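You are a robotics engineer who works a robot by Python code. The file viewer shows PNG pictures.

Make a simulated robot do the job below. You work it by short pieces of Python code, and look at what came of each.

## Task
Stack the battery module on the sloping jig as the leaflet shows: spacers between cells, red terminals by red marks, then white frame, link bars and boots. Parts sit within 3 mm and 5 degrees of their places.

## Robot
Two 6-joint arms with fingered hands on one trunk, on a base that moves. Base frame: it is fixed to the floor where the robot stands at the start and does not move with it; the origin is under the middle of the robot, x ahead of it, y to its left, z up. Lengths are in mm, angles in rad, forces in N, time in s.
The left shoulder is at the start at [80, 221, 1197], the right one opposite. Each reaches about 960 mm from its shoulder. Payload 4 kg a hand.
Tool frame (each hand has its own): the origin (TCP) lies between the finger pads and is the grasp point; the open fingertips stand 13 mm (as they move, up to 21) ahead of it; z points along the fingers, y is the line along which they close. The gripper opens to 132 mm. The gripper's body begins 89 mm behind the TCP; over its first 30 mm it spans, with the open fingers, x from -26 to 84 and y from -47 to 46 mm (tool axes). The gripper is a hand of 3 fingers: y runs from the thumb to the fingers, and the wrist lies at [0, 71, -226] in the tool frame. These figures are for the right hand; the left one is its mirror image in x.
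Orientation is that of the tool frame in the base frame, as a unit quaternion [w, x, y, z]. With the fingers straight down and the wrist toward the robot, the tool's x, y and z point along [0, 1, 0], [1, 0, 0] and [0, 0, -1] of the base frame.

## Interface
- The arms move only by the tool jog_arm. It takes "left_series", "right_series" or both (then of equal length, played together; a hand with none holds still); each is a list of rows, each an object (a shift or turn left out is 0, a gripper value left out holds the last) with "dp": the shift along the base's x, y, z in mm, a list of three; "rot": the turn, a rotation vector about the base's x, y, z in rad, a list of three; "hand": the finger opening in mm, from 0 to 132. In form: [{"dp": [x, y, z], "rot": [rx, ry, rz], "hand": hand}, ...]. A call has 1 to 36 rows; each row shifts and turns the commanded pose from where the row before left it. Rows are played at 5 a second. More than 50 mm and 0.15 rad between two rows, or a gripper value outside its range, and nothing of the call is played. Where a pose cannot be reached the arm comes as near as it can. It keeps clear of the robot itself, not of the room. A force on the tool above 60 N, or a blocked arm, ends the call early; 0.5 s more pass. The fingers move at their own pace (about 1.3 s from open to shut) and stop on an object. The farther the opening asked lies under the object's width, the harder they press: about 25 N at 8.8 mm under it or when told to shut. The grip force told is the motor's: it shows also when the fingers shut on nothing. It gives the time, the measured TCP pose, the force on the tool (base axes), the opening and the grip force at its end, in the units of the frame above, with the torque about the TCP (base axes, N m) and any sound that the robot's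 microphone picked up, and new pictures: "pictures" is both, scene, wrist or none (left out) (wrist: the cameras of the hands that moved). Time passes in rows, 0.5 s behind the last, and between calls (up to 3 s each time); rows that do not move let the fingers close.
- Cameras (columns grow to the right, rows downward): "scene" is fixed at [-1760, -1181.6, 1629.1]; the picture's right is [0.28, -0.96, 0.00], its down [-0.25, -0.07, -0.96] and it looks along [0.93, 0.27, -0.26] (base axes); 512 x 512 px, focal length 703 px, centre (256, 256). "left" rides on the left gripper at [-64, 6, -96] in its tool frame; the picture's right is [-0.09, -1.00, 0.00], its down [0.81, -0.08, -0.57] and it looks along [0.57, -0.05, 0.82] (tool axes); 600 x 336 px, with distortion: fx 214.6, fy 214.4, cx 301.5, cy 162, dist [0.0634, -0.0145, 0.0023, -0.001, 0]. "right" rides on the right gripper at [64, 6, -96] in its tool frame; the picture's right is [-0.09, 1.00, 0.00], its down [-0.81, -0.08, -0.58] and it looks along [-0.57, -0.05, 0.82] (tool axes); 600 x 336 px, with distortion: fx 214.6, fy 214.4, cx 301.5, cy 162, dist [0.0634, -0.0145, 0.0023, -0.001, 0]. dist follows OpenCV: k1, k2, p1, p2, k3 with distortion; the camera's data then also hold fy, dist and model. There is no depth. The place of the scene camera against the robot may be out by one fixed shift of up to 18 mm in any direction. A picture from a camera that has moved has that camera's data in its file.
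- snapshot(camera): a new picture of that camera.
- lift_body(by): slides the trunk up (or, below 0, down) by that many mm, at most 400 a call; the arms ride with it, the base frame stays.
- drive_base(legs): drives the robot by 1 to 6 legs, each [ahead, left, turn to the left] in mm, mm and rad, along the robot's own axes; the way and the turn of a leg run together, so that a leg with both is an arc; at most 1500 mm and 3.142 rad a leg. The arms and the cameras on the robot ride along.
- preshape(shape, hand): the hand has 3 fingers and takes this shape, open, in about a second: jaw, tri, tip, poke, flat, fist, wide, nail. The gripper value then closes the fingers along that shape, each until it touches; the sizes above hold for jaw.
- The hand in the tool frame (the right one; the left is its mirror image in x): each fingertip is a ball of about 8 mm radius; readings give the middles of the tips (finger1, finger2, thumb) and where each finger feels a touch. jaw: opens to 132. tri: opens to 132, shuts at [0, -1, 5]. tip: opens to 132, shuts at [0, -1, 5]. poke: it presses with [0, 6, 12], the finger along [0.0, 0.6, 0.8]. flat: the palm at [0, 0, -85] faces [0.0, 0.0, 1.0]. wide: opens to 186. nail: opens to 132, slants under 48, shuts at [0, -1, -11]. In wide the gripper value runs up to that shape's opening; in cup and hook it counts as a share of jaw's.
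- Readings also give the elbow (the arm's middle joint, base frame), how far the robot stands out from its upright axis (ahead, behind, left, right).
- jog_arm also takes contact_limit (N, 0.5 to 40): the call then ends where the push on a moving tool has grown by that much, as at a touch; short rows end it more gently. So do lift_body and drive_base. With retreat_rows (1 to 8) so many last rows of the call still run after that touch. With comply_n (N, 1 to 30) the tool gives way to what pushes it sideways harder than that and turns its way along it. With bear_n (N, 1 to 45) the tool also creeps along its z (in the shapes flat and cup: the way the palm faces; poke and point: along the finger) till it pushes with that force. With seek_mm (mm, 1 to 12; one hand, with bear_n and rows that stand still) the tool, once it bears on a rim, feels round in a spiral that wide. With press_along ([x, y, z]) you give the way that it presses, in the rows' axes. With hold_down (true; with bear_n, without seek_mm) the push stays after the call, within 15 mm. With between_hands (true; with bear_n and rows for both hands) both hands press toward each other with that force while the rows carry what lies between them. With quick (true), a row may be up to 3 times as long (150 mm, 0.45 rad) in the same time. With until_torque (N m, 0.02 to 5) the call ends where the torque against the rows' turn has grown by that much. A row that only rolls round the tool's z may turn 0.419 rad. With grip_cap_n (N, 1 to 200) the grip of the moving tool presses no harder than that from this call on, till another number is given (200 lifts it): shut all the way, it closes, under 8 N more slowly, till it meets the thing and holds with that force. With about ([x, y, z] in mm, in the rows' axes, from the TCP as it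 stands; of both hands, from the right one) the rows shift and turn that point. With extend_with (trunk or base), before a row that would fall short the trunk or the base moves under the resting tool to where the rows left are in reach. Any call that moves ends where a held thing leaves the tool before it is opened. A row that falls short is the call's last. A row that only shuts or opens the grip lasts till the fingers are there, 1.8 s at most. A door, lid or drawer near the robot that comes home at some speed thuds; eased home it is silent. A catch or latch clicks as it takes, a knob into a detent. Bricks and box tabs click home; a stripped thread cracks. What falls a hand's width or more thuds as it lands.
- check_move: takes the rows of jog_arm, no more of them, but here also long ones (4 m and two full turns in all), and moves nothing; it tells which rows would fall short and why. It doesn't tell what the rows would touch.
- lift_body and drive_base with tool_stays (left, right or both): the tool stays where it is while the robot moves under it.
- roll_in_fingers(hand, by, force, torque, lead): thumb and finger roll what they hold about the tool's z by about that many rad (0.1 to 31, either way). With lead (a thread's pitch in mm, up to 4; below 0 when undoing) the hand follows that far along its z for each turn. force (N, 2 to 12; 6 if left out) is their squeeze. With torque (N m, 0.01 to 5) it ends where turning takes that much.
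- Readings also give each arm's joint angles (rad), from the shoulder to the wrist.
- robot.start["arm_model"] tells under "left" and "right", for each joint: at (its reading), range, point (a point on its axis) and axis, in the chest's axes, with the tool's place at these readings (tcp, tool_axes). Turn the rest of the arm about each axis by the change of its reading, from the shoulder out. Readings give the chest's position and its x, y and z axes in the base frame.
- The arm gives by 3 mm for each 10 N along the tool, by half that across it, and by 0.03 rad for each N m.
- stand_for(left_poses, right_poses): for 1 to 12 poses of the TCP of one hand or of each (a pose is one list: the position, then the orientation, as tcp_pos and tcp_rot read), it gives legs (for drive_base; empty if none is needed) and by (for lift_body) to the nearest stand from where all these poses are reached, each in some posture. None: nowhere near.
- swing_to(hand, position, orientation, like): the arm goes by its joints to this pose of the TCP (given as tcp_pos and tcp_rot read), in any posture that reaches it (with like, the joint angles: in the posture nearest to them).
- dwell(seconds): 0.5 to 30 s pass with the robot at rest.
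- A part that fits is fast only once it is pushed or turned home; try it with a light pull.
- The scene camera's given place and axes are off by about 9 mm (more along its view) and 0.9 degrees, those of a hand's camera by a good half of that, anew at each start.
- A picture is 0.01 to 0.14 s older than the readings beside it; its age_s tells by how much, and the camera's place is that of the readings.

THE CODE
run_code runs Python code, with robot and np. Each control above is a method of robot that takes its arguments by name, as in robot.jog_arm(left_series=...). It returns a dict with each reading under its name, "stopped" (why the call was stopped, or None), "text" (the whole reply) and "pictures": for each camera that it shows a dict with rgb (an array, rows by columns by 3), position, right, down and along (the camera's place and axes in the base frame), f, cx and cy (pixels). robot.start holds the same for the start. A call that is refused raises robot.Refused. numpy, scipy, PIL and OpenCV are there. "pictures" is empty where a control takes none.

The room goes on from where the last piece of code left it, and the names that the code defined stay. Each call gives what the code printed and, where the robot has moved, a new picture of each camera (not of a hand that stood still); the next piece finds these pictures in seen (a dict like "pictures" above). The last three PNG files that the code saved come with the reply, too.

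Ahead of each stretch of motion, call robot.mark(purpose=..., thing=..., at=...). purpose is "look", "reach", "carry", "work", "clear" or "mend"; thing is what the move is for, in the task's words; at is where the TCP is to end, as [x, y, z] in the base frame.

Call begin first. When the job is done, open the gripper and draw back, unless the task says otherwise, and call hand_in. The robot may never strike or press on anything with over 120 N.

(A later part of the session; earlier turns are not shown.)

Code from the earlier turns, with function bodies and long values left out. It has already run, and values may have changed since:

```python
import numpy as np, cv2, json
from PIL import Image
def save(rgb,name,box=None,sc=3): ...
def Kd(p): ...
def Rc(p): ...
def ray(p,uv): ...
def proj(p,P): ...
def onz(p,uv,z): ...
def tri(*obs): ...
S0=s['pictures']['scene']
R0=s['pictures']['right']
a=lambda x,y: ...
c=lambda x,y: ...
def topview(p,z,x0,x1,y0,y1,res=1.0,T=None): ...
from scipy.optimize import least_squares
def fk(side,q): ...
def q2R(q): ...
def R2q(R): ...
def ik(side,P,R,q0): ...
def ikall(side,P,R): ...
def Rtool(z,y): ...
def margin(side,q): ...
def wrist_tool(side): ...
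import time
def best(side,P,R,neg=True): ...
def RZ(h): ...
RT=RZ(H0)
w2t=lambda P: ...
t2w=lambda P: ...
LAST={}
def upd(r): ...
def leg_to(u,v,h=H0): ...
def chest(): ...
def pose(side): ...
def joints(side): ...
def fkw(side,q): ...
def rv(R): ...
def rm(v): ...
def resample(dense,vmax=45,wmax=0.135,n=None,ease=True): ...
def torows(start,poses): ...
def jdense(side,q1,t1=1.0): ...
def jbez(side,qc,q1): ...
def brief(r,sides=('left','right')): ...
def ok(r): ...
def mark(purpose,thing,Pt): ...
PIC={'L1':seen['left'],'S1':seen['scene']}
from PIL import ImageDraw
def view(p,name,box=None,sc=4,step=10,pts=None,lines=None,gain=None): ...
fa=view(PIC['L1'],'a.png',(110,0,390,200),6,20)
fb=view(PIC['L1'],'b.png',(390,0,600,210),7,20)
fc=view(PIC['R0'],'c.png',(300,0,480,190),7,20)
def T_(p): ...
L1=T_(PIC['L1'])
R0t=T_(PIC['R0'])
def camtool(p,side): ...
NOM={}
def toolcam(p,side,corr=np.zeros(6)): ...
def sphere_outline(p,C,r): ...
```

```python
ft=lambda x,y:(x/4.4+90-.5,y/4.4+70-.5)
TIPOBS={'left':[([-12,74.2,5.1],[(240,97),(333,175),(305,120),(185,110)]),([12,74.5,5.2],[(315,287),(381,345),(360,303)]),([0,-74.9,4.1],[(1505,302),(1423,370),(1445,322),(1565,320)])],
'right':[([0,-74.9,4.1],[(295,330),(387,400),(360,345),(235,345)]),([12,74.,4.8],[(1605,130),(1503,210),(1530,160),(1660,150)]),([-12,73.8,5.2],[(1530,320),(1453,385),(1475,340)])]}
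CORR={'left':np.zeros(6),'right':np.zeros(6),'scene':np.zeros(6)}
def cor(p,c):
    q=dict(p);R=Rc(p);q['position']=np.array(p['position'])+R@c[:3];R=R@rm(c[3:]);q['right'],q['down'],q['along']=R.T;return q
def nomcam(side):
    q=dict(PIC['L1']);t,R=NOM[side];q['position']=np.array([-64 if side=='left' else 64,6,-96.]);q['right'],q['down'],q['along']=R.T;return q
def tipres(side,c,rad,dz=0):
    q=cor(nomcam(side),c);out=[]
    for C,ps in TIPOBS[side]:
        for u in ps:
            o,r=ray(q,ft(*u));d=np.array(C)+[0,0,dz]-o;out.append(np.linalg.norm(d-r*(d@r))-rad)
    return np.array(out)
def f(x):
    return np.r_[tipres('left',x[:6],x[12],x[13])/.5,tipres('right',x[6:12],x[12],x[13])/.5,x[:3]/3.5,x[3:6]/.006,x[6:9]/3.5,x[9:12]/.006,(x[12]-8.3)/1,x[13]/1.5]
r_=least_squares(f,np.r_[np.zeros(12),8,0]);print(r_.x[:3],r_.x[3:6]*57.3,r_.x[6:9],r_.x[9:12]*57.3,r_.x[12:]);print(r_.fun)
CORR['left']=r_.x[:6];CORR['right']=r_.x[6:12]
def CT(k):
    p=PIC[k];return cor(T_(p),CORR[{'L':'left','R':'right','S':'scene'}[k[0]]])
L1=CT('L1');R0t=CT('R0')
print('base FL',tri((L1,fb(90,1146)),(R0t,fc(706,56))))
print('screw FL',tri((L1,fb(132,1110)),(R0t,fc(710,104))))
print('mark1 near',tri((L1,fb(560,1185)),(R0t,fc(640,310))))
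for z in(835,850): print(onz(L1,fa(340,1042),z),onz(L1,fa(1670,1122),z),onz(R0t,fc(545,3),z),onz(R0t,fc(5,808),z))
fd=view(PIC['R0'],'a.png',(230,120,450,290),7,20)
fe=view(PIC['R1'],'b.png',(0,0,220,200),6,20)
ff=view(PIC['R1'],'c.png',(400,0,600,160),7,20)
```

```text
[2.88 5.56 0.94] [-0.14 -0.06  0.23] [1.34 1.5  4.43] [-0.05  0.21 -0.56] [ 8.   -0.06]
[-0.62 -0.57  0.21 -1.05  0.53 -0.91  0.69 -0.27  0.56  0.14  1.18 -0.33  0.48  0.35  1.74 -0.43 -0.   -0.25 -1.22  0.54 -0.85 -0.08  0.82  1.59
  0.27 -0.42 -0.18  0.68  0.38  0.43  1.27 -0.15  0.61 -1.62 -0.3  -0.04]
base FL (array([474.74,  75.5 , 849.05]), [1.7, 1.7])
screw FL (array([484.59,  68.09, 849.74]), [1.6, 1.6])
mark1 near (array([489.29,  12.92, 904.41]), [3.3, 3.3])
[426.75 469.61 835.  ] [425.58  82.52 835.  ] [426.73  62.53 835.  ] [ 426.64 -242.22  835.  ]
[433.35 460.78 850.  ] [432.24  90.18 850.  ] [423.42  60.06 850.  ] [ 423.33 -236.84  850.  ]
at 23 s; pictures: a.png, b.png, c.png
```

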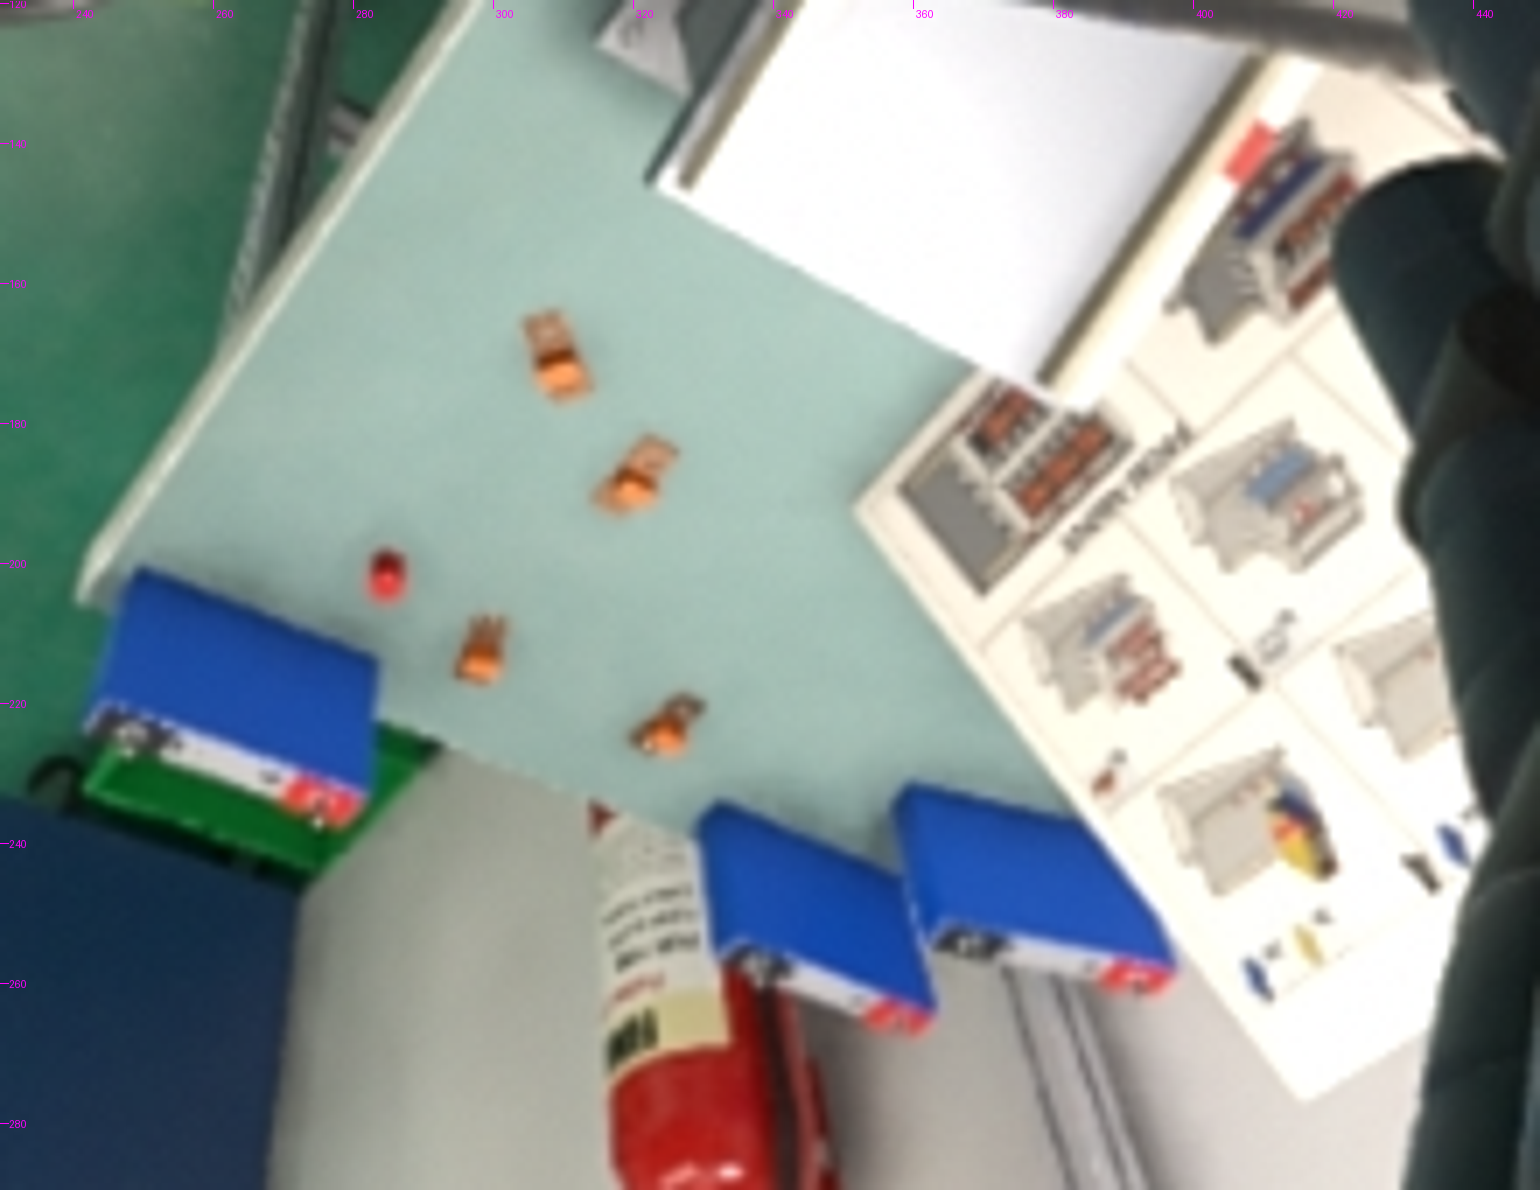

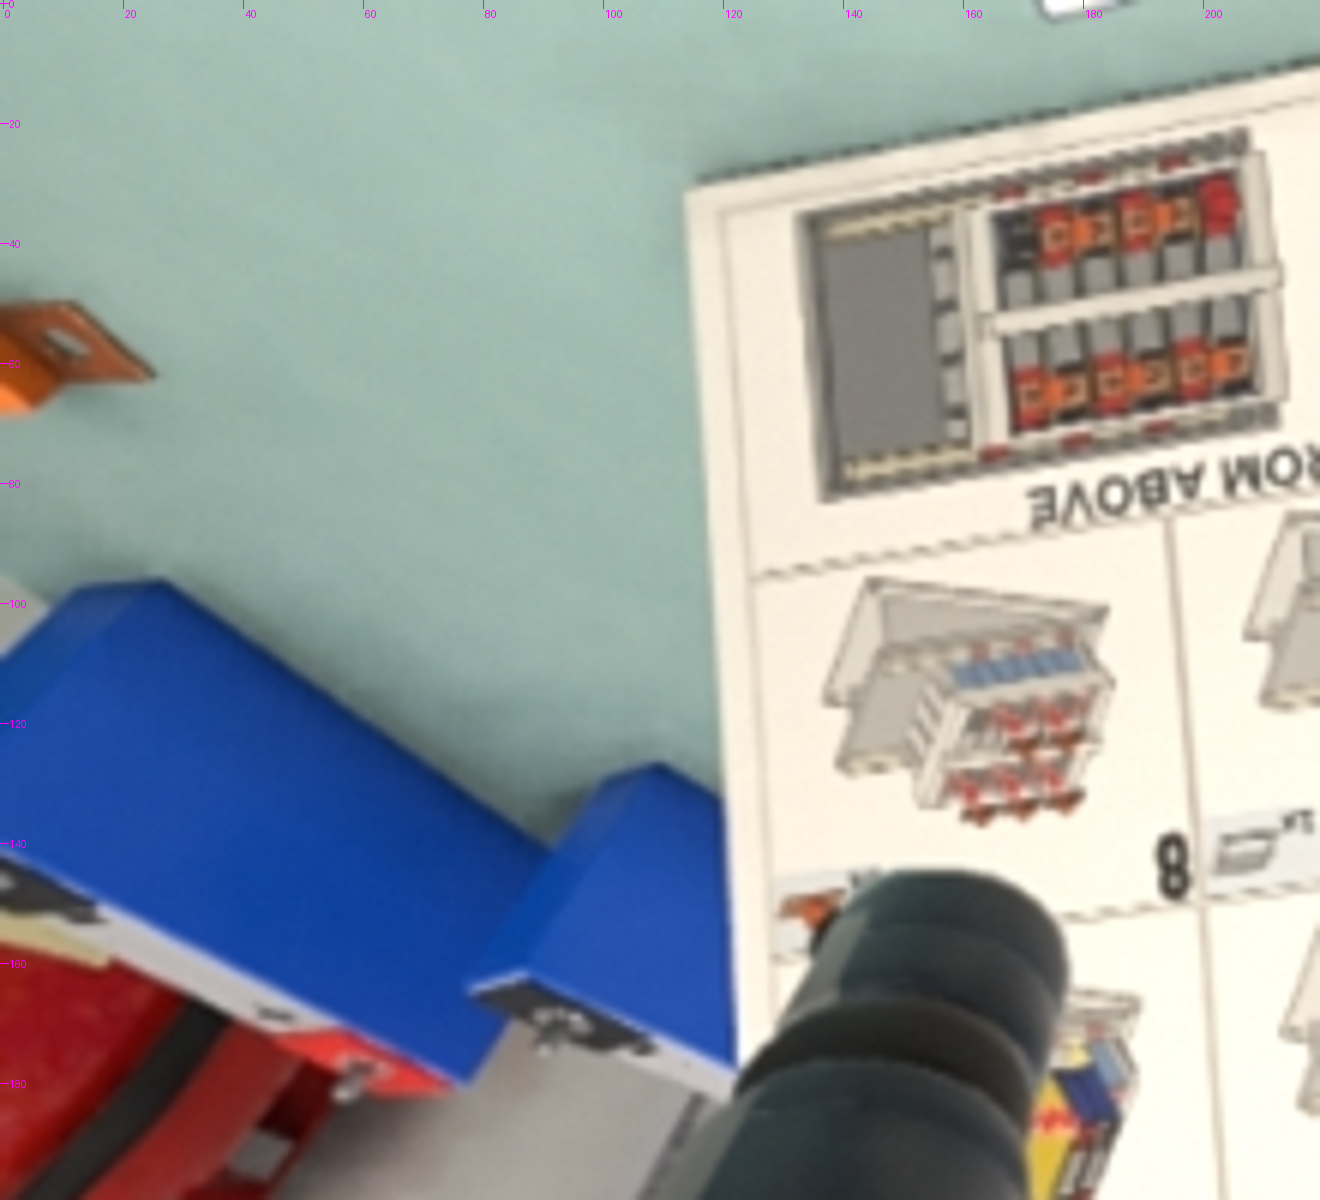

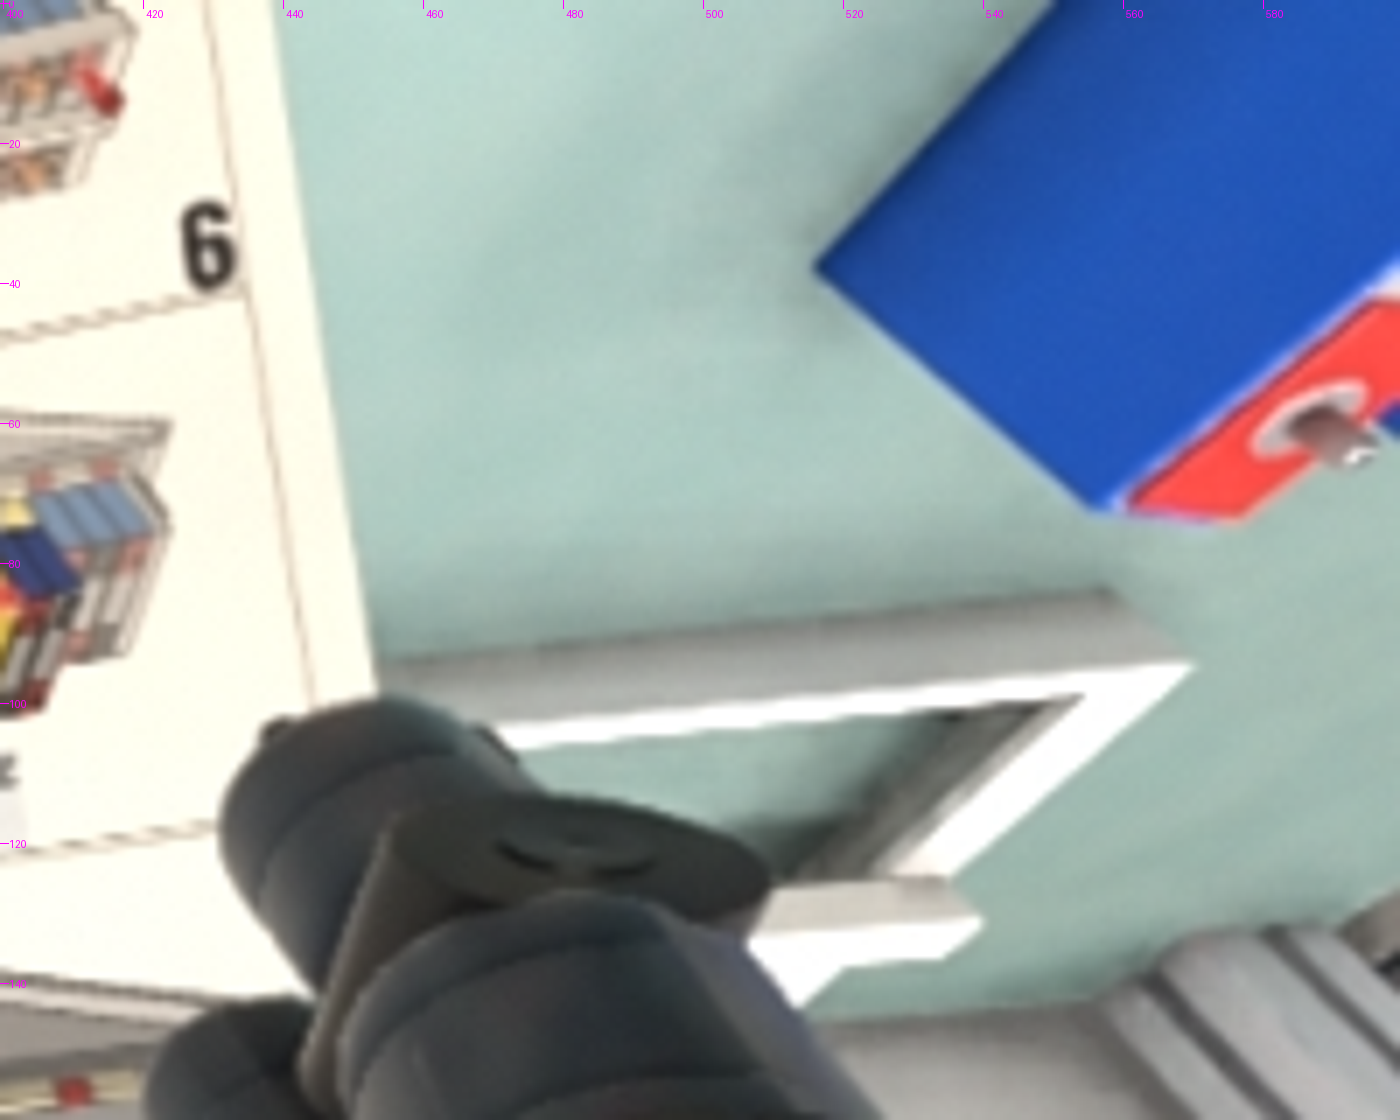

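```python
OBS=[];PT={};CON=[];PAR={'zt':840.,'hp':95.,'hc':95.}
def ob(k,name,uv,sg=.5): OBS.append((k,name,np.array(uv,float),sg))
def fastproj(pos,R,p,P):
    X=(P-pos)@R;x=X[:,0]/X[:,2];y=X[:,1]/X[:,2]
    if 'dist' in p:
        k1,k2,p1,p2,k3=p['dist'];r2=x*x+y*y;m=1+k1*r2+k2*r2*r2
        x,y=x*m+2*p1*x*y+p2*(r2+2*x*x),y*m+p1*(r2+2*y*y)+2*p2*x*y
    return np.c_[p['f']*x+p['cx'],p.get('fy',p['f'])*y+p['cy']]
RIG={'L':'left','R':'right','S':'scene'};PC={}
def CT(k):
    p=PIC[k];return cor(cor(T_(p),CORR[RIG[k[0]]]),PC.get(k,np.zeros(6)))
def BA(verbose=True):
    names=sorted({o[1] for o in OBS});ks=sorted({o[0] for o in OBS});pn=list(PAR)
    for nme in names:
        if nme not in PT:
            os_=[(CT(o[0]),o[2]) for o in OBS if o[1]==nme]
            PT[nme]=tri(*os_)[0] if len(os_)>1 else onz(*os_[0],900)
    base={k:(T_(PIC[k])['position'],Rc(T_(PIC[k]))) for k in ks}
    grp={k:([names.index(o[1]) for o in OBS if o[0]==k],np.array([o[2] for o in OBS if o[0]==k]),np.array([o[3] for o in OBS if o[0]==k])[:,None]) for k in ks}
    tipr={sd:[(np.array(C,float),Rc(nomcam(sd)).T@ray(nomcam(sd),ft(*u))[1]) for C,ps in TIPOBS[sd] for u in ps] for sd in TIPOBS}
    nc={sd:(nomcam(sd)['position'],Rc(nomcam(sd))) for sd in TIPOBS}
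    a0=20;a1=a0+6*len(ks);a2=a1+len(pn)
    def un(x):
        return {'left':x[:6],'right':x[6:12],'scene':x[12:18]},dict(zip(ks,x[a0:a1].reshape(-1,6))),dict(zip(pn,x[a1:a2])),x[a2:].reshape(-1,3)
    rod=lambda v:cv2.Rodrigues(np.array(v,float))[0]
    def f(x,split=False):
        C,pc,par,P=un(x);out=[];rp={}
        for k in ks:
            pos,R=base[k];c=C[RIG[k[0]]]+pc[k];pos=pos+R@c[:3];R=R@rod(c[3:])
            e=fastproj(pos,R,PIC[k],P[grp[k][0]])-grp[k][1];rp[k]=e;out.append((e/grp[k][2]).ravel())
            out.append(pc[k]/[.4,.4,.4,.0015,.0015,.0015])
        if split: return rp
        for sd in('left','right'):
            c=C[sd];pos,R=nc[sd];o=pos+R@c[:3];R=R@rod(c[3:])
            for Cc,rr_ in tipr[sd]:
                r=R@rr_;d=Cc+[0,0,x[19]]-o;out.append([(np.linalg.norm(d-r*(d@r))-x[18])/.7])
            out.append(c/[4,4,4,.006,.006,.006])
        out.append(C['scene']/[12,12,15,.01,.01,.01]);out.append([(x[18]-8.2)/1,x[19]/1.5])
        D=dict(zip(names,P))
        for g in CON: out.append(np.atleast_1d(g(D,par)))
        return np.concatenate(out)
    x0=np.r_[CORR['left'],CORR['right'],CORR['scene'],8,0,np.concatenate([PC.get(k,np.zeros(6)) for k in ks]),[PAR[k] for k in pn],np.concatenate([PT[k] for k in names])]
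    r=least_squares(f,x0,x_scale='jac',loss='soft_l1',f_scale=2,max_nfev=30)
    C,pc,par,P=un(r.x);CORR.update(C);PC.update(pc);PAR.update({k:float(v) for k,v in par.items()});PT.update(dict(zip(names,P)))
    cov=np.linalg.pinv(r.jac.T@r.jac);sd_=np.sqrt(np.diag(cov))
    for i,k in enumerate(C): print(k,C[k][:3],C[k][3:]*57.3,'+-',sd_[6*i:6*i+3],sd_[6*i+3:6*i+6]*57.3)
    print({k:(round(v,2),round(float(e),2)) for (k,v),e in zip(PAR.items(),sd_[a1:a2])},'tip',r.x[18:20],'cost',round(r.cost,1))
    rp=f(r.x,True)
    for k in ks:
        for i,e in zip(grp[k][0],rp[k]):
            if np.abs(e).max()>1.2: print('  big',k,names[i],e)
    if verbose:
        for i,k in enumerate(names):
            if verbose is True or k.startswith(verbose): print('  ',k,P[i].round(1),sd_[a2+3*i:a2+3*i+3].round(1))
for nm,u0,u1,us in [('leafBR',(853,510),(686,190),(957,540)),('lf1',(900,490),(797,213),(940,518)),('lf2',(983,597),(822,502),(963,450)),('lf8',(1242,670),(1173,865),(943,342)),('B_bnl',(718,800),(162,578),None),('B_tfl',(937,1008),(470,1083),None),('C_bnl',(912,783),(657,762),None),('C_tnl',(928,928),(523,970),None)]:
    ob('R0',nm,fd(*u0));ob('R1',nm,fe(*u1))
    if us: ob('S0',nm,a(*us),1)
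ob('R0','leafTR',fd(1303,1102));ob('S0','leafTR',a(1078,240),1)
ob('L1','jbFL',fb(90,1146));ob('R0','jbFL',fc(706,56));ob('S0','jbFL',a(448,461),1)
ob('L1','jsFL',fb(132,1110));ob('R0','jsFL',fc(710,104))
ob('R0','jbFR',fc(106,881));ob('S0','jbFR',a(628,543),1)
ob('L1','jbBL',fb(335,173));CON.append(lambda D,p:[(D['jbBL'][2]-D['jbFL'][2])/.2,(D['jbFR'][2]-D['jbFL'][2])/.2])
ob('L1','e1',fa(340,1046));ob('L1','e2',fa(1670,1126));ob('R0','e3',fc(530,3),1);ob('R0','e4',fd(90,595),1);ob('S0','e4',a(893,735),1)
def line_res(a_,b_,c_):
    d=(b_-a_)[:2];d/=np.linalg.norm(d);e=(c_-a_)[:2];return d[0]*e[1]-d[1]*e[0]
CON.append(lambda D,p:[(D[k][2]-p['zt'])/.2 for k in('e1','e2','e3','e4','B_bnl','C_bnl')]+[line_res(D['e1'],D['e4'],D['e2'])/1,line_res(D['e1'],D['e4'],D['e3'])/2,(D['B_tfl'][2]-p['zt']-p['hc'])/.3,(D['C_tnl'][2]-p['zt']-p['hc'])/.3,*(D['C_tnl']-D['C_bnl'])[:2]/.5])
s9=lambda x,y:(110+x/9-.5,215+y/9-.5)
for nm,u in [('PRfl',(1535,266)),('PRfr',(1609,270)),('PRnl',(1414,1048)),('PRnr',(1472,1051)),('PLfl',(58,107)),('PLfr',(146,112))]: ob('L1',nm,fa(*u))
ob('S0','PRnr',s9(392,410),1);ob('S0','PRfr',s9(712,352),1);ob('S0','PLfr',s9(422,243),1)
SP={1:((367,137),(461,993)),2:((623,168),(668,1006)),3:((870,198),(868,1018)),4:((1108,222),(1062,1031)),5:((1343,245),(1253,1041))}
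for i,(u,v) in SP.items(): ob('L1','s%df'%i,fa(*u));ob('L1','s%dn'%i,fa(*v))
PAR['hs']=95.
CON.append(lambda D,p:[(D[k][2]-p['zt']-p['hp'])/.2 for k in('PRfl','PRfr','PRnl','PRnr','PLfl','PLfr')]+[(D['s%d%s'%(i,e)][2]-p['zt']-p['hs'])/.2 for i in range(1,6) for e in 'fn']+[(p['hs']-p['hp'])/3])
BA()
```

```text
left [2.9  5.59 0.91] [-0.14 -0.1   0.34] +- [0.96 1.17 1.26] [0.32 0.3  0.22]
right [1.33 1.13 4.84] [0.   0.3  0.02] +- [0.74 1.05 1.32] [0.2  0.22 0.18]
scene [ 0.08  2.41 54.02] [-0.08  0.05 -0.2 ] +- [ 9.77 10.07 19.92] [0.27 0.24 0.47]
{'zt': (839.98, 4.51), 'hp': (88.32, 6.71), 'hc': (96.17, 2.42), 'hs': (60.81, 31.22)} tip [8.   0.08] cost 584.4
  big L1 jbFL [2.03 0.99]
  big L1 jbBL [-9.64  2.03]
  big L1 e1 [13.89 -7.21]
  big L1 e2 [-9.89 -9.78]
  big L1 PRnl [0.54 1.34]
  big L1 PLfl [-6.2  -0.43]
  big R0 B_tfl [ 0.33 -1.38]
  big R0 C_tnl [ 2.53 -0.23]
  big R0 jbFL [ 2.35 -0.28]
  big R0 e3 [1.   1.55]
  big R1 B_tfl [ 0.05 -2.09]
  big R1 C_bnl [ 1.45 -1.  ]
  big R1 C_tnl [-1.29  2.17]
  big S0 jbFL [ 0.11 -3.52]
  big S0 jbFR [-2.14 -1.27]
  big S0 PRnr [0.85 2.71]
  big S0 PRfr [1.87 2.62]
  big S0 PLfr [1.84 1.18]
   B_bnl [ 826.1 -621.7  840.1] [4.3 6.5 4.5]
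   B_tfl [ 952.3 -598.5  936.4] [7.2 8.3 4.3]
   C_bnl [ 909.8 -544.8  840.1] [4.9 5.7 4.5]
   C_tnl [ 909.7 -544.4  935.9] [4.9 5.7 4.2]
   PLfl [633.3 449.3 918.2] [ 5.3 19.7 26.1]
   PLfr [632.3 423.3 928.4] [2.  4.4 6.5]
   PRfl [631.1 189.4 928.3] [1.8 2.  6.5]
   PRfr [631.2 177.  928.4] [1.8 2.2 6.5]
   PRnl [478.7 188.9 928.6] [3.  2.1 6.5]
   PRnr [480.6 177.1 928.4] [2.6 2.3 6.5]
   e1 [446.9 438.6 850.8] [13.2 40.9 25.7]
   e2 [443.7 106.6 840. ] [ 9.4 27.9  4.5]
   e3 [430.3  60.5 840. ] [3.1 2.9 4.5]
   e4 [ 435.5 -663.7  840. ] [3.7 6.7 4.5]
   jbBL [666.9  97.3 867.8] [ 4.1 20.1 11.6]
   jbFL [478.1  78.4 862.1] [2.  2.1 4.4]
   jbFR [ 474.8 -236.6  862. ] [2.3 3.2 4.4]
   jsFL [486.5  69.5 853.5] [1.4 1.7 3.6]
   leafBR [ 736.5 -388.2  849.8] [2.7 3.9 4.8]
   leafTR [ 885.9 -375.8 1105.7] [5.2 4.2 3.7]
   lf1 [ 738.5 -359.4  861.4] [2.7 3.7 4.9]
   lf2 [ 770.7 -354.6  921.2] [3.1 3.8 4.4]
   lf8 [ 809.1 -277.1 1001.7] [4.3 3.3 4.1]
   s1f [637.9 402.7 900.8] [ 6.3 15.4 31.2]
   s1n [469.8 403.9 900.8] [12.3 15.5 31.2]
   s2f [637.7 357.4 900.8] [ 6.3 10.4 31.2]
   s2n [469.4 358.3 900.8] [12.3 10.5 31.2]
   s3f [637.3 311.9 900.8] [ 6.2  5.5 31.2]
   s3n [469.2 312.6 900.8] [12.3  5.6 31.2]
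   s4f [637.4 266.5 900.8] [ 6.2  1.2 31.2]
   s4n [468.7 266.9 900.8] [12.3  1.3 31.2]
   s5f [637.1 220.5 900.8] [ 6.2  4.7 31.2]
   s5n [469.  221.  900.8] [12.3  4.6 31.2]
at 23 s; pictures: none, as the robot has not moved
```

```python
_ls=least_squares
def least_squares(f,x0,**kw):
    if kw.get('loss')=='soft_l1':
        r=_ls(f,x0,method='lm',x_scale='jac',max_nfev=20000)
        return _ls(f,r.x,**{**kw,'max_nfev':15})
    return _ls(f,x0,**kw)
t=time.time();BA();print(time.time()-t)
```

```text
left [2.42 5.8  0.86] [ 0.02  0.18 -0.02] +- [0.93 1.14 1.28] [0.29 0.29 0.19]
right [0.76 0.36 4.36] [-0.54  0.36 -0.09] +- [0.67 1.02 1.29] [0.19 0.2  0.16]
scene [-7.31  1.28 11.54] [-0.17  0.44  0.11] +- [ 9.94  9.75 12.92] [0.25 0.24 0.38]
{'zt': (838.35, 3.46), 'hp': (99.43, 4.62), 'hc': (90.27, 1.56), 'hs': (99.43, 5.51)} tip [7.95 0.03] cost 26.9
  big R0 C_tnl [ 1.97 -0.77]
  big S0 jbFR [-0.52  1.45]
   B_bnl [ 837.  -635.4  838.4] [3.5 5.1 3.5]
   B_tfl [ 983.9 -633.4  928.6] [5.2 5.9 3.1]
   C_bnl [ 924.8 -561.1  838.4] [4.  4.5 3.5]
   C_tnl [ 924.8 -561.2  928.6] [4.  4.5 3.1]
   PLfl [628.8 430.2 937.8] [1.7 3.3 4.4]
   PLfr [629.6 417.4 937.8] [1.7 3.1 4.4]
   PRfl [630.5 192.7 937.8] [1.4 1.4 4.4]
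   PRfr [630.9 179.9 937.8] [1.4 1.6 4.4]
   PRnl [485.4 191.2 937.8] [1.8 1.5 4.4]
   PRnr [485.5 178.9 937.8] [1.7 1.6 4.4]
   e1 [426.5 465.8 838.3] [2.2 2.9 3.5]
   e2 [428.4  82.5 838.4] [1.8 2.1 3.5]
   e3 [428.6  57.1 838.3] [1.9 2.4 3.5]
   e4 [ 434.4 -675.   838.3] [3.3 5.8 3.5]
   jbBL [677.3  76.  850.7] [1.9 1.9 3.1]
   jbFL [478.5  73.6 850.7] [1.2 1.6 3.1]
   jbFR [ 479.9 -244.7  850.7] [2.  2.8 3.1]
   jsFL [488.3  66.1 850.9] [1.2 1.6 3.2]
   leafBR [ 743.4 -395.8  846.1] [2.4 3.2 3.9]
   leafTR [ 896.7 -383.7 1105.4] [4.5 3.4 3.1]
   lf1 [ 745.2 -366.2  857.9] [2.4 3.1 3.9]
   lf2 [ 778.9 -362.9  916.8] [2.6 3.2 3.6]
   lf8 [ 820.2 -284.6  996.9] [3.6 2.7 3.4]
   s1f [630.1 384.6 937.8] [1.7 2.9 5.3]
   s1n [483.9 384.2 937.8] [2.3 2.8 5.3]
   s2f [630.3 345.2 937.8] [1.7 2.1 5.3]
   s2n [483.9 344.5 937.8] [2.2 2.1 5.3]
   s3f [630.3 305.6 937.8] [1.6 1.4 5.3]
   s3n [484.  304.8 937.8] [2.2 1.4 5.3]
   s4f [630.8 266.  937.8] [1.6 0.9 5.3]
   s4n [483.9 265.1 937.8] [2.2 1.  5.3]
   s5f [630.9 226.  937.8] [1.6 1.1 5.3]
   s5n [484.5 225.2 937.8] [2.1 1.2 5.3]
1.190361499786377
at 23 s; pictures: none, as the robot has not moved
```

```python
def poseT(side):
    p,R=pose(side);return w2t(p),RT.T@R
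def blend(way,rad=60):
    """way: list of (P,R[,hand]) in bench axes; polyline with rounded corners -> dense list"""
    W=[(np.array(w[0],float),w[1],(w[2] if len(w)>2 else None)) for w in way]
    for i in range(1,len(W)):
        if W[i][2] is None: W[i]=(W[i][0],W[i][1],W[i-1][2])
    def lerp(A,B,f): return (A[0]+(B[0]-A[0])*f,rm(rv(B[1]@A[1].T)*f)@A[1],A[2]+(B[2]-A[2])*f)
    def ln(A,B): return max(np.linalg.norm(B[0]-A[0]),np.linalg.norm(rv(B[1]@A[1].T))*200,1e-6)
    rads=rad if isinstance(rad,(list,tuple)) else [rad]*(len(W)-2)
    out=[W[0]];cur=W[0]
    for i in range(1,len(W)):
        if i<len(W)-1:
            r_=rads[i-1];A=lerp(W[i],W[i-1],min(.5,r_/ln(W[i-1],W[i])));B=lerp(W[i],W[i+1],min(.5,r_/ln(W[i],W[i+1])))
            out+=[lerp(cur,A,f) for f in np.linspace(0,1,12)[1:]]
            out+=[lerp(lerp(A,W[i],f),lerp(W[i],B,f),f) for f in np.linspace(0,1,12)[1:]];cur=B
        else: out+=[lerp(cur,W[i],f) for f in np.linspace(0,1,12)[1:]]
    return out
HAND={'left':132.,'right':132.}
def plan(side,way,rad=60,vmax=45,wmax=.135,n=None,ease=True):
    P,R=poseT(side);return resample(blend([(P,R,HAND[side])]+list(way),rad),vmax,wmax,n,ease)
def rowsT(side,ps):
    return torows(pose(side),[(t2w(e[0]),RT@e[1],e[2]) for e in ps])
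def follow(side,ps,q=None,C=None,show=True):
    Cw,Rb=chest()
    if C is not None: Cw,Rb=t2w(C),RT
    q=joints(side) if q is None else q;out=[];worst=(9,0)
    for i,e in enumerate(ps):
        q,err=ik(side,Rb.T@(t2w(e[0])-Cw),Rb.T@RT@e[1],q);pts=w2t(Cw+fk(side,q)[2]@Rb.T);out.append((q,err,pts))
        m=margin(side,q)-err/100
        if m<worst[0]: worst=(round(m,2),i)
    if show: print(side,'rows',len(ps),'worst margin',worst,'maxerr %.1f'%max(o[1] for o in out),'q end',out[-1][0],'elbow',out[-1][2][3].round(),'min elbow z %.0f'%min(o[2][3][2] for o in out))
    return out
def go(left=None,right=None,check=True,**kw):
    rows={}
    for sd,ps in(('left',left),('right',right)):
        if ps is not None: rows[sd+'_series']=rowsT(sd,ps)
    m=max(len(v) for v in rows.values())
    for v in rows.values(): v+=[{'dp':[0,0,0]} for _ in range(m-len(v))]
    if check:
        c_=robot.check_move(**rows)
        if 'fall short' in c_['text']: print('NOT MOVED:',c_['text']);return None
    r=robot.jog_arm(**rows,**kw)
    for sd,ps in(('left',left),('right',right)):
        if ps is not None and ps[-1][2] is not None: HAND[sd]=float(ps[-1][2])
    return brief(r,[k[:-7] for k in rows])
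def Rdown(yaw_deg,pitch_deg=0,lean_deg=0):
    """y of the tool along +v turned by yaw; pitch: fingers point forward (+u) by turning about the closing axis; lean: hand's top toward +v"""
    R=Rtool([0,0,-1],[0,1,0]);R=RZ(np.radians(yaw_deg))@R
    ax=R[:,1]*np.sign(R[1,1]+1e-9)
    return rm([-np.radians(lean_deg),0,0])@rm(-ax*np.radians(pitch_deg))@R
print(Rdown(0,15,0)[:,2],Rdown(180,15,20)[:,2])
R0t=CT('R0')
for nm,u,z in [('A bnl',(140,566),838.4),('A bfl',(378,660),838.4),('A tnl',(100,705),928.6),('A tfl',(368,795),928.6),('boot',(386,565),845),('l1',(558,357),842),('l2',(635,476),842),('l3',(483,650),842),('l4',(667,725),842)]: print(nm,onz(R0t,fd(*u),z).round(1))
pL=plan('left',[([553,185.5,1010],Rdown(0,15),30),([557.5,185.5,972],Rdown(0,15),30)],40,30,n=8);follow('left',pL)
pR=plan('right',[([600,-400,1095],Rdown(0,15),100),([515,-655,1030],Rdown(0,3),64),([515,-655,985],Rdown(0,0),64)],[150,30]);follow('right',pR);
```

```text
[ 0.26  0.   -0.97] [ 0.26 -0.33 -0.91]
A bnl [ 451.3 -637.8  838.4]
A bfl [ 597.5 -635.9  838.4]
A tnl [ 451.1 -641.2  928.6]
A tfl [ 597.5 -634.4  928.6]
boot [ 560.4 -561.4  845. ]
l1 [ 561.8 -396.6  842. ]
l2 [ 638.2 -440.2  842. ]
l3 [ 641.7 -593.7  842. ]
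l4 [ 767.5 -591.   842. ]
left rows 8 worst margin (np.float64(0.16), 0) maxerr 0.0 q end [ 0.12 -0.25  0.    1.87  0.73 -1.49  1.34] elbow [ 158.  214. 1210.] min elbow z 1208
right rows 15 worst margin (np.float64(0.17), 0) maxerr 0.0 q end [ 0.88  0.25  0.    1.38 -0.48 -1.1  -2.35] elbow [ 295. -320. 1229.] min elbow z 1207
at 23 s; pictures: none, as the robot has not moved
```

```python
pR=plan('right',[([600,-400,1095],Rdown(0,15),100),([524,-651,1030],Rdown(0,3),64),([524,-651,985],Rdown(0,0),64)],[150,30])
mark('reach','end plate (left hand), first cell (right hand)',pL[-1][0])
r=go(left=pL,right=pR,pictures='wrist')
PIC['L2']=r['pictures']['left'];PIC['R2']=r['pictures']['right'];print(LAST['left_fingertips'],LAST['right_fingertips'])
fa=view(PIC['L2'],'a.png',None,3,20);fb=view(PIC['R2'],'b.png',None,3,20)
```

```text
left T [558.2 183.6 971. ] z [0.263, 0.001, -0.965] y [0.001, 1.0, 0.002] F [1.  0.7 0.5] open 29.3 grip 0.1 q [ 0.13 -0.26  0.    1.87  0.73 -1.49  1.33] touch None
right T [ 525.4 -651.   984.8] z [0.001, 0.003, -1.0] y [-0.005, 1.0, 0.003] F [-0.  -0.1  0. ] open 63.2 grip 0.1 q [ 0.85  0.25  0.    1.37 -0.48 -1.11 -2.33] touch None
t 27.7 base [106.0, -80.0, -0.655] chest [106.5, -83.1, 1584.6] stopped None
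  >> left joints allow a turn about the tool's z of: [1.047, -1.396]
  >> right joints allow a turn about the tool's z of: [2.094, -0.524]
  >> stops so far: 1
[[-12.2, 23.0, 4.6], [11.6, 23.1, 5.6], [0.1, -24.1, 3.8]] [[12.1, 38.7, 4.8], [-11.3, 38.7, 5.3], [0.0, -41.2, 3.6]]
at 28 s; pictures: scene, right, left, a.png, b.png
```

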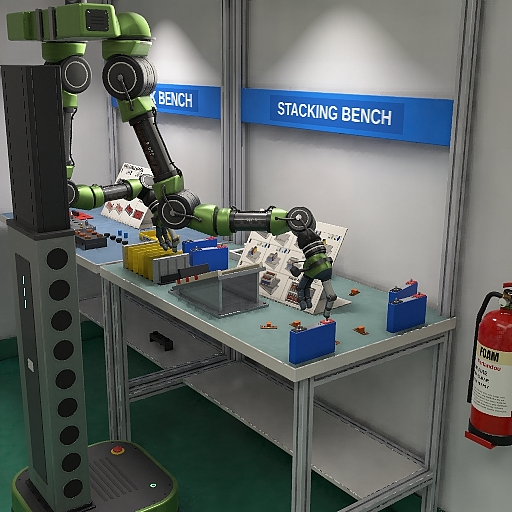

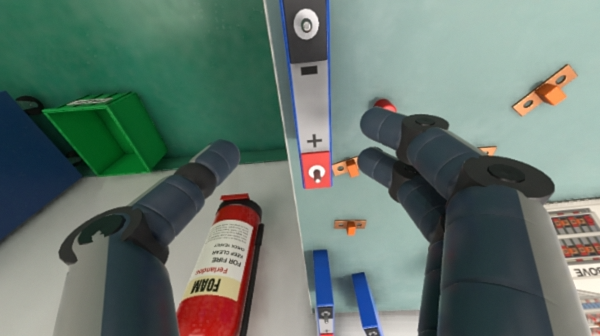

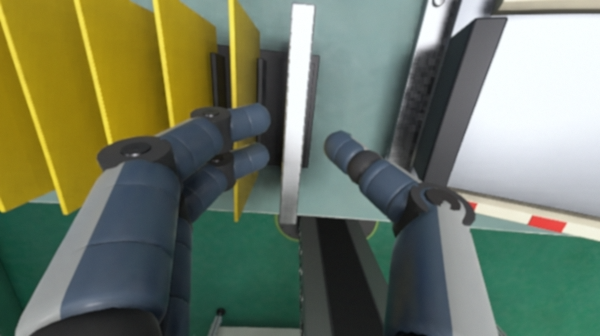

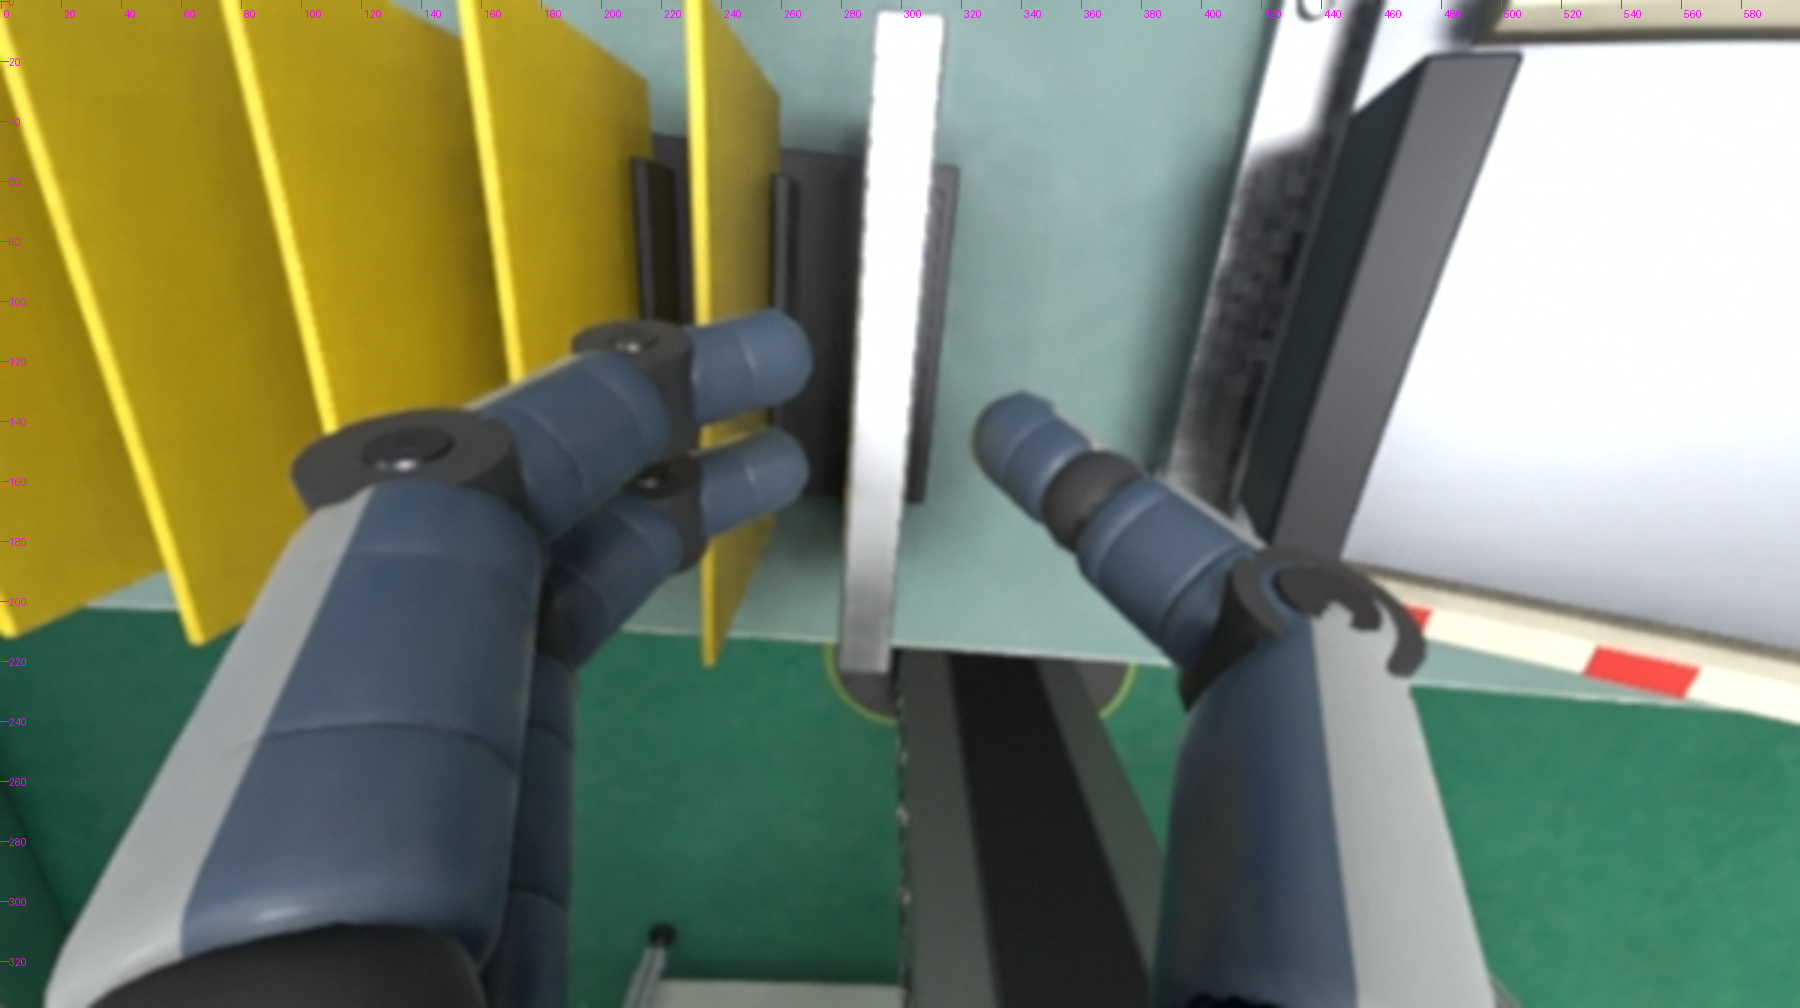

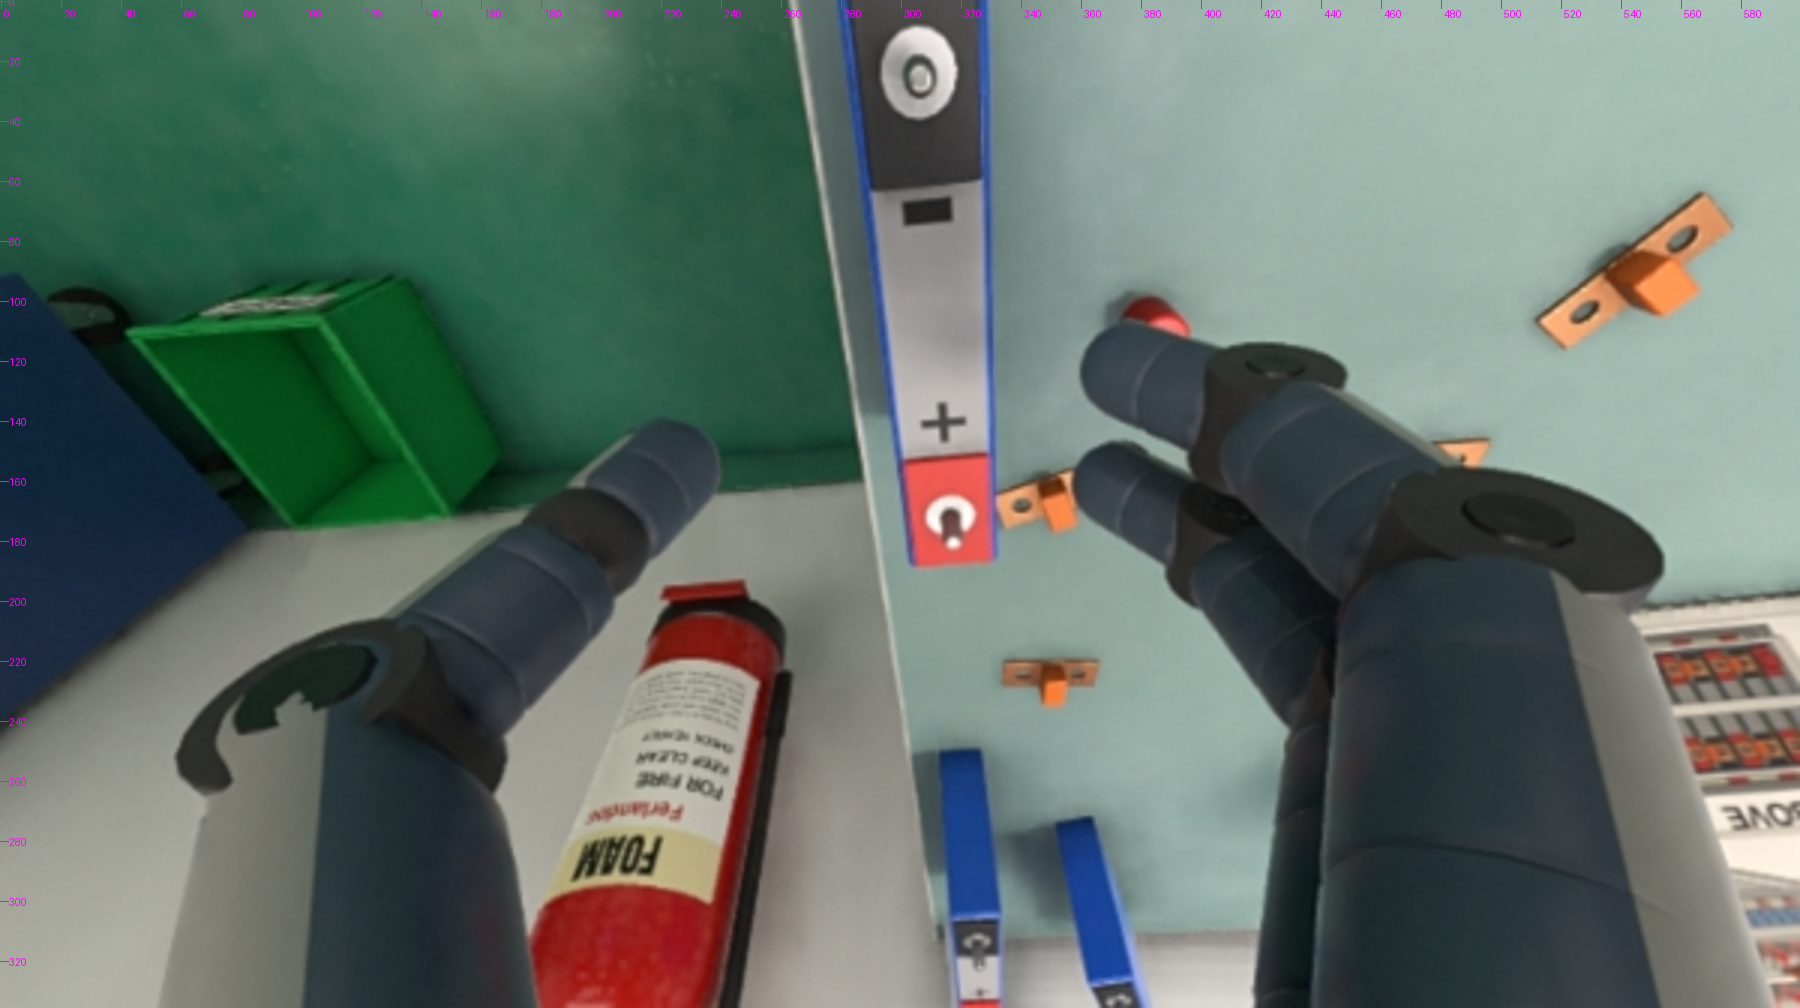

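```python
def onplane(p,uv,n_,d):
    o,r=ray(p,uv);n_=np.array(n_,float);return o+r*(d-o@n_)/(r@n_)
qL=cor(nomcam('left'),CORR['left']);qR=cor(nomcam('right'),CORR['right'])
print('left open 29')
for nm,u,x in [('tip',(768,355),-12),('DIP face',(630,342),-21),('PIP face',(405,445),-24),('DIP rim out',(572,345),-21),('DIP rim in',(692,345),-21),('PIP rim out',(292,470),-24),('PIP rim in',(518,440),-24),('th tip',(1012,435),0),('th DIP',(1092,500),0),('th PIP face',(1325,595),-12)]: print(nm,onplane(qL,fa(*u),[1,0,0],x).round(1))
print('right open 63')
for nm,u,x in [('tip',(1125,368),12),('DIP face',(1275,365),21),('PIP face',(1518,520),24),('th tip',(675,462),0),('th DIP',(585,540),0),('th PIP face',(305,690),12)]: print(nm,onplane(qR,fb(*u),[1,0,0],x).round(1))
print('open 132')
for nm,u,x in [('DIP face',(115,110),-21),('PIP face',(80,155),-24)]: print(nm,onplane(qL,u,[1,0,0],x).round(1))
fa=view(PIC['L2'],'a.png',(190,0,370,240),5.5,20);fb=view(PIC['L2'],'b.png',(390,0,600,250),5.5,20);fc=view(PIC['R2'],'c.png',(260,0,400,336),4.5,20)
```

```text
left open 29
tip [-12.   21.9   5. ]
DIP face [-21.   36.7 -14.8]
PIP face [-24.   44.4 -47.7]
DIP rim out [-21.   43.1 -17.4]
DIP rim in [-21.   28.8 -13.8]
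PIP rim out [-24.   50.  -52.5]
PIP rim in [-24.   36.  -45.5]
th tip [  0.  -22.8   5.5]
th DIP [  0.  -33.3 -13.7]
th PIP face [-12.  -48.2 -45.9]
right open 63
tip [12.  38.6  4.9]
DIP face [ 21.   50.5 -15.8]
PIP face [ 24.   52.  -51.3]
th tip [  0.  -40.6   6. ]
th DIP [  0.  -48.5 -14.8]
th PIP face [ 12.  -56.7 -50.3]
open 132
DIP face [-21.   68.5 -19.6]
PIP face [-24.   53.7 -52.5]
at 28 s; pictures: a.png, b.png, c.png
```

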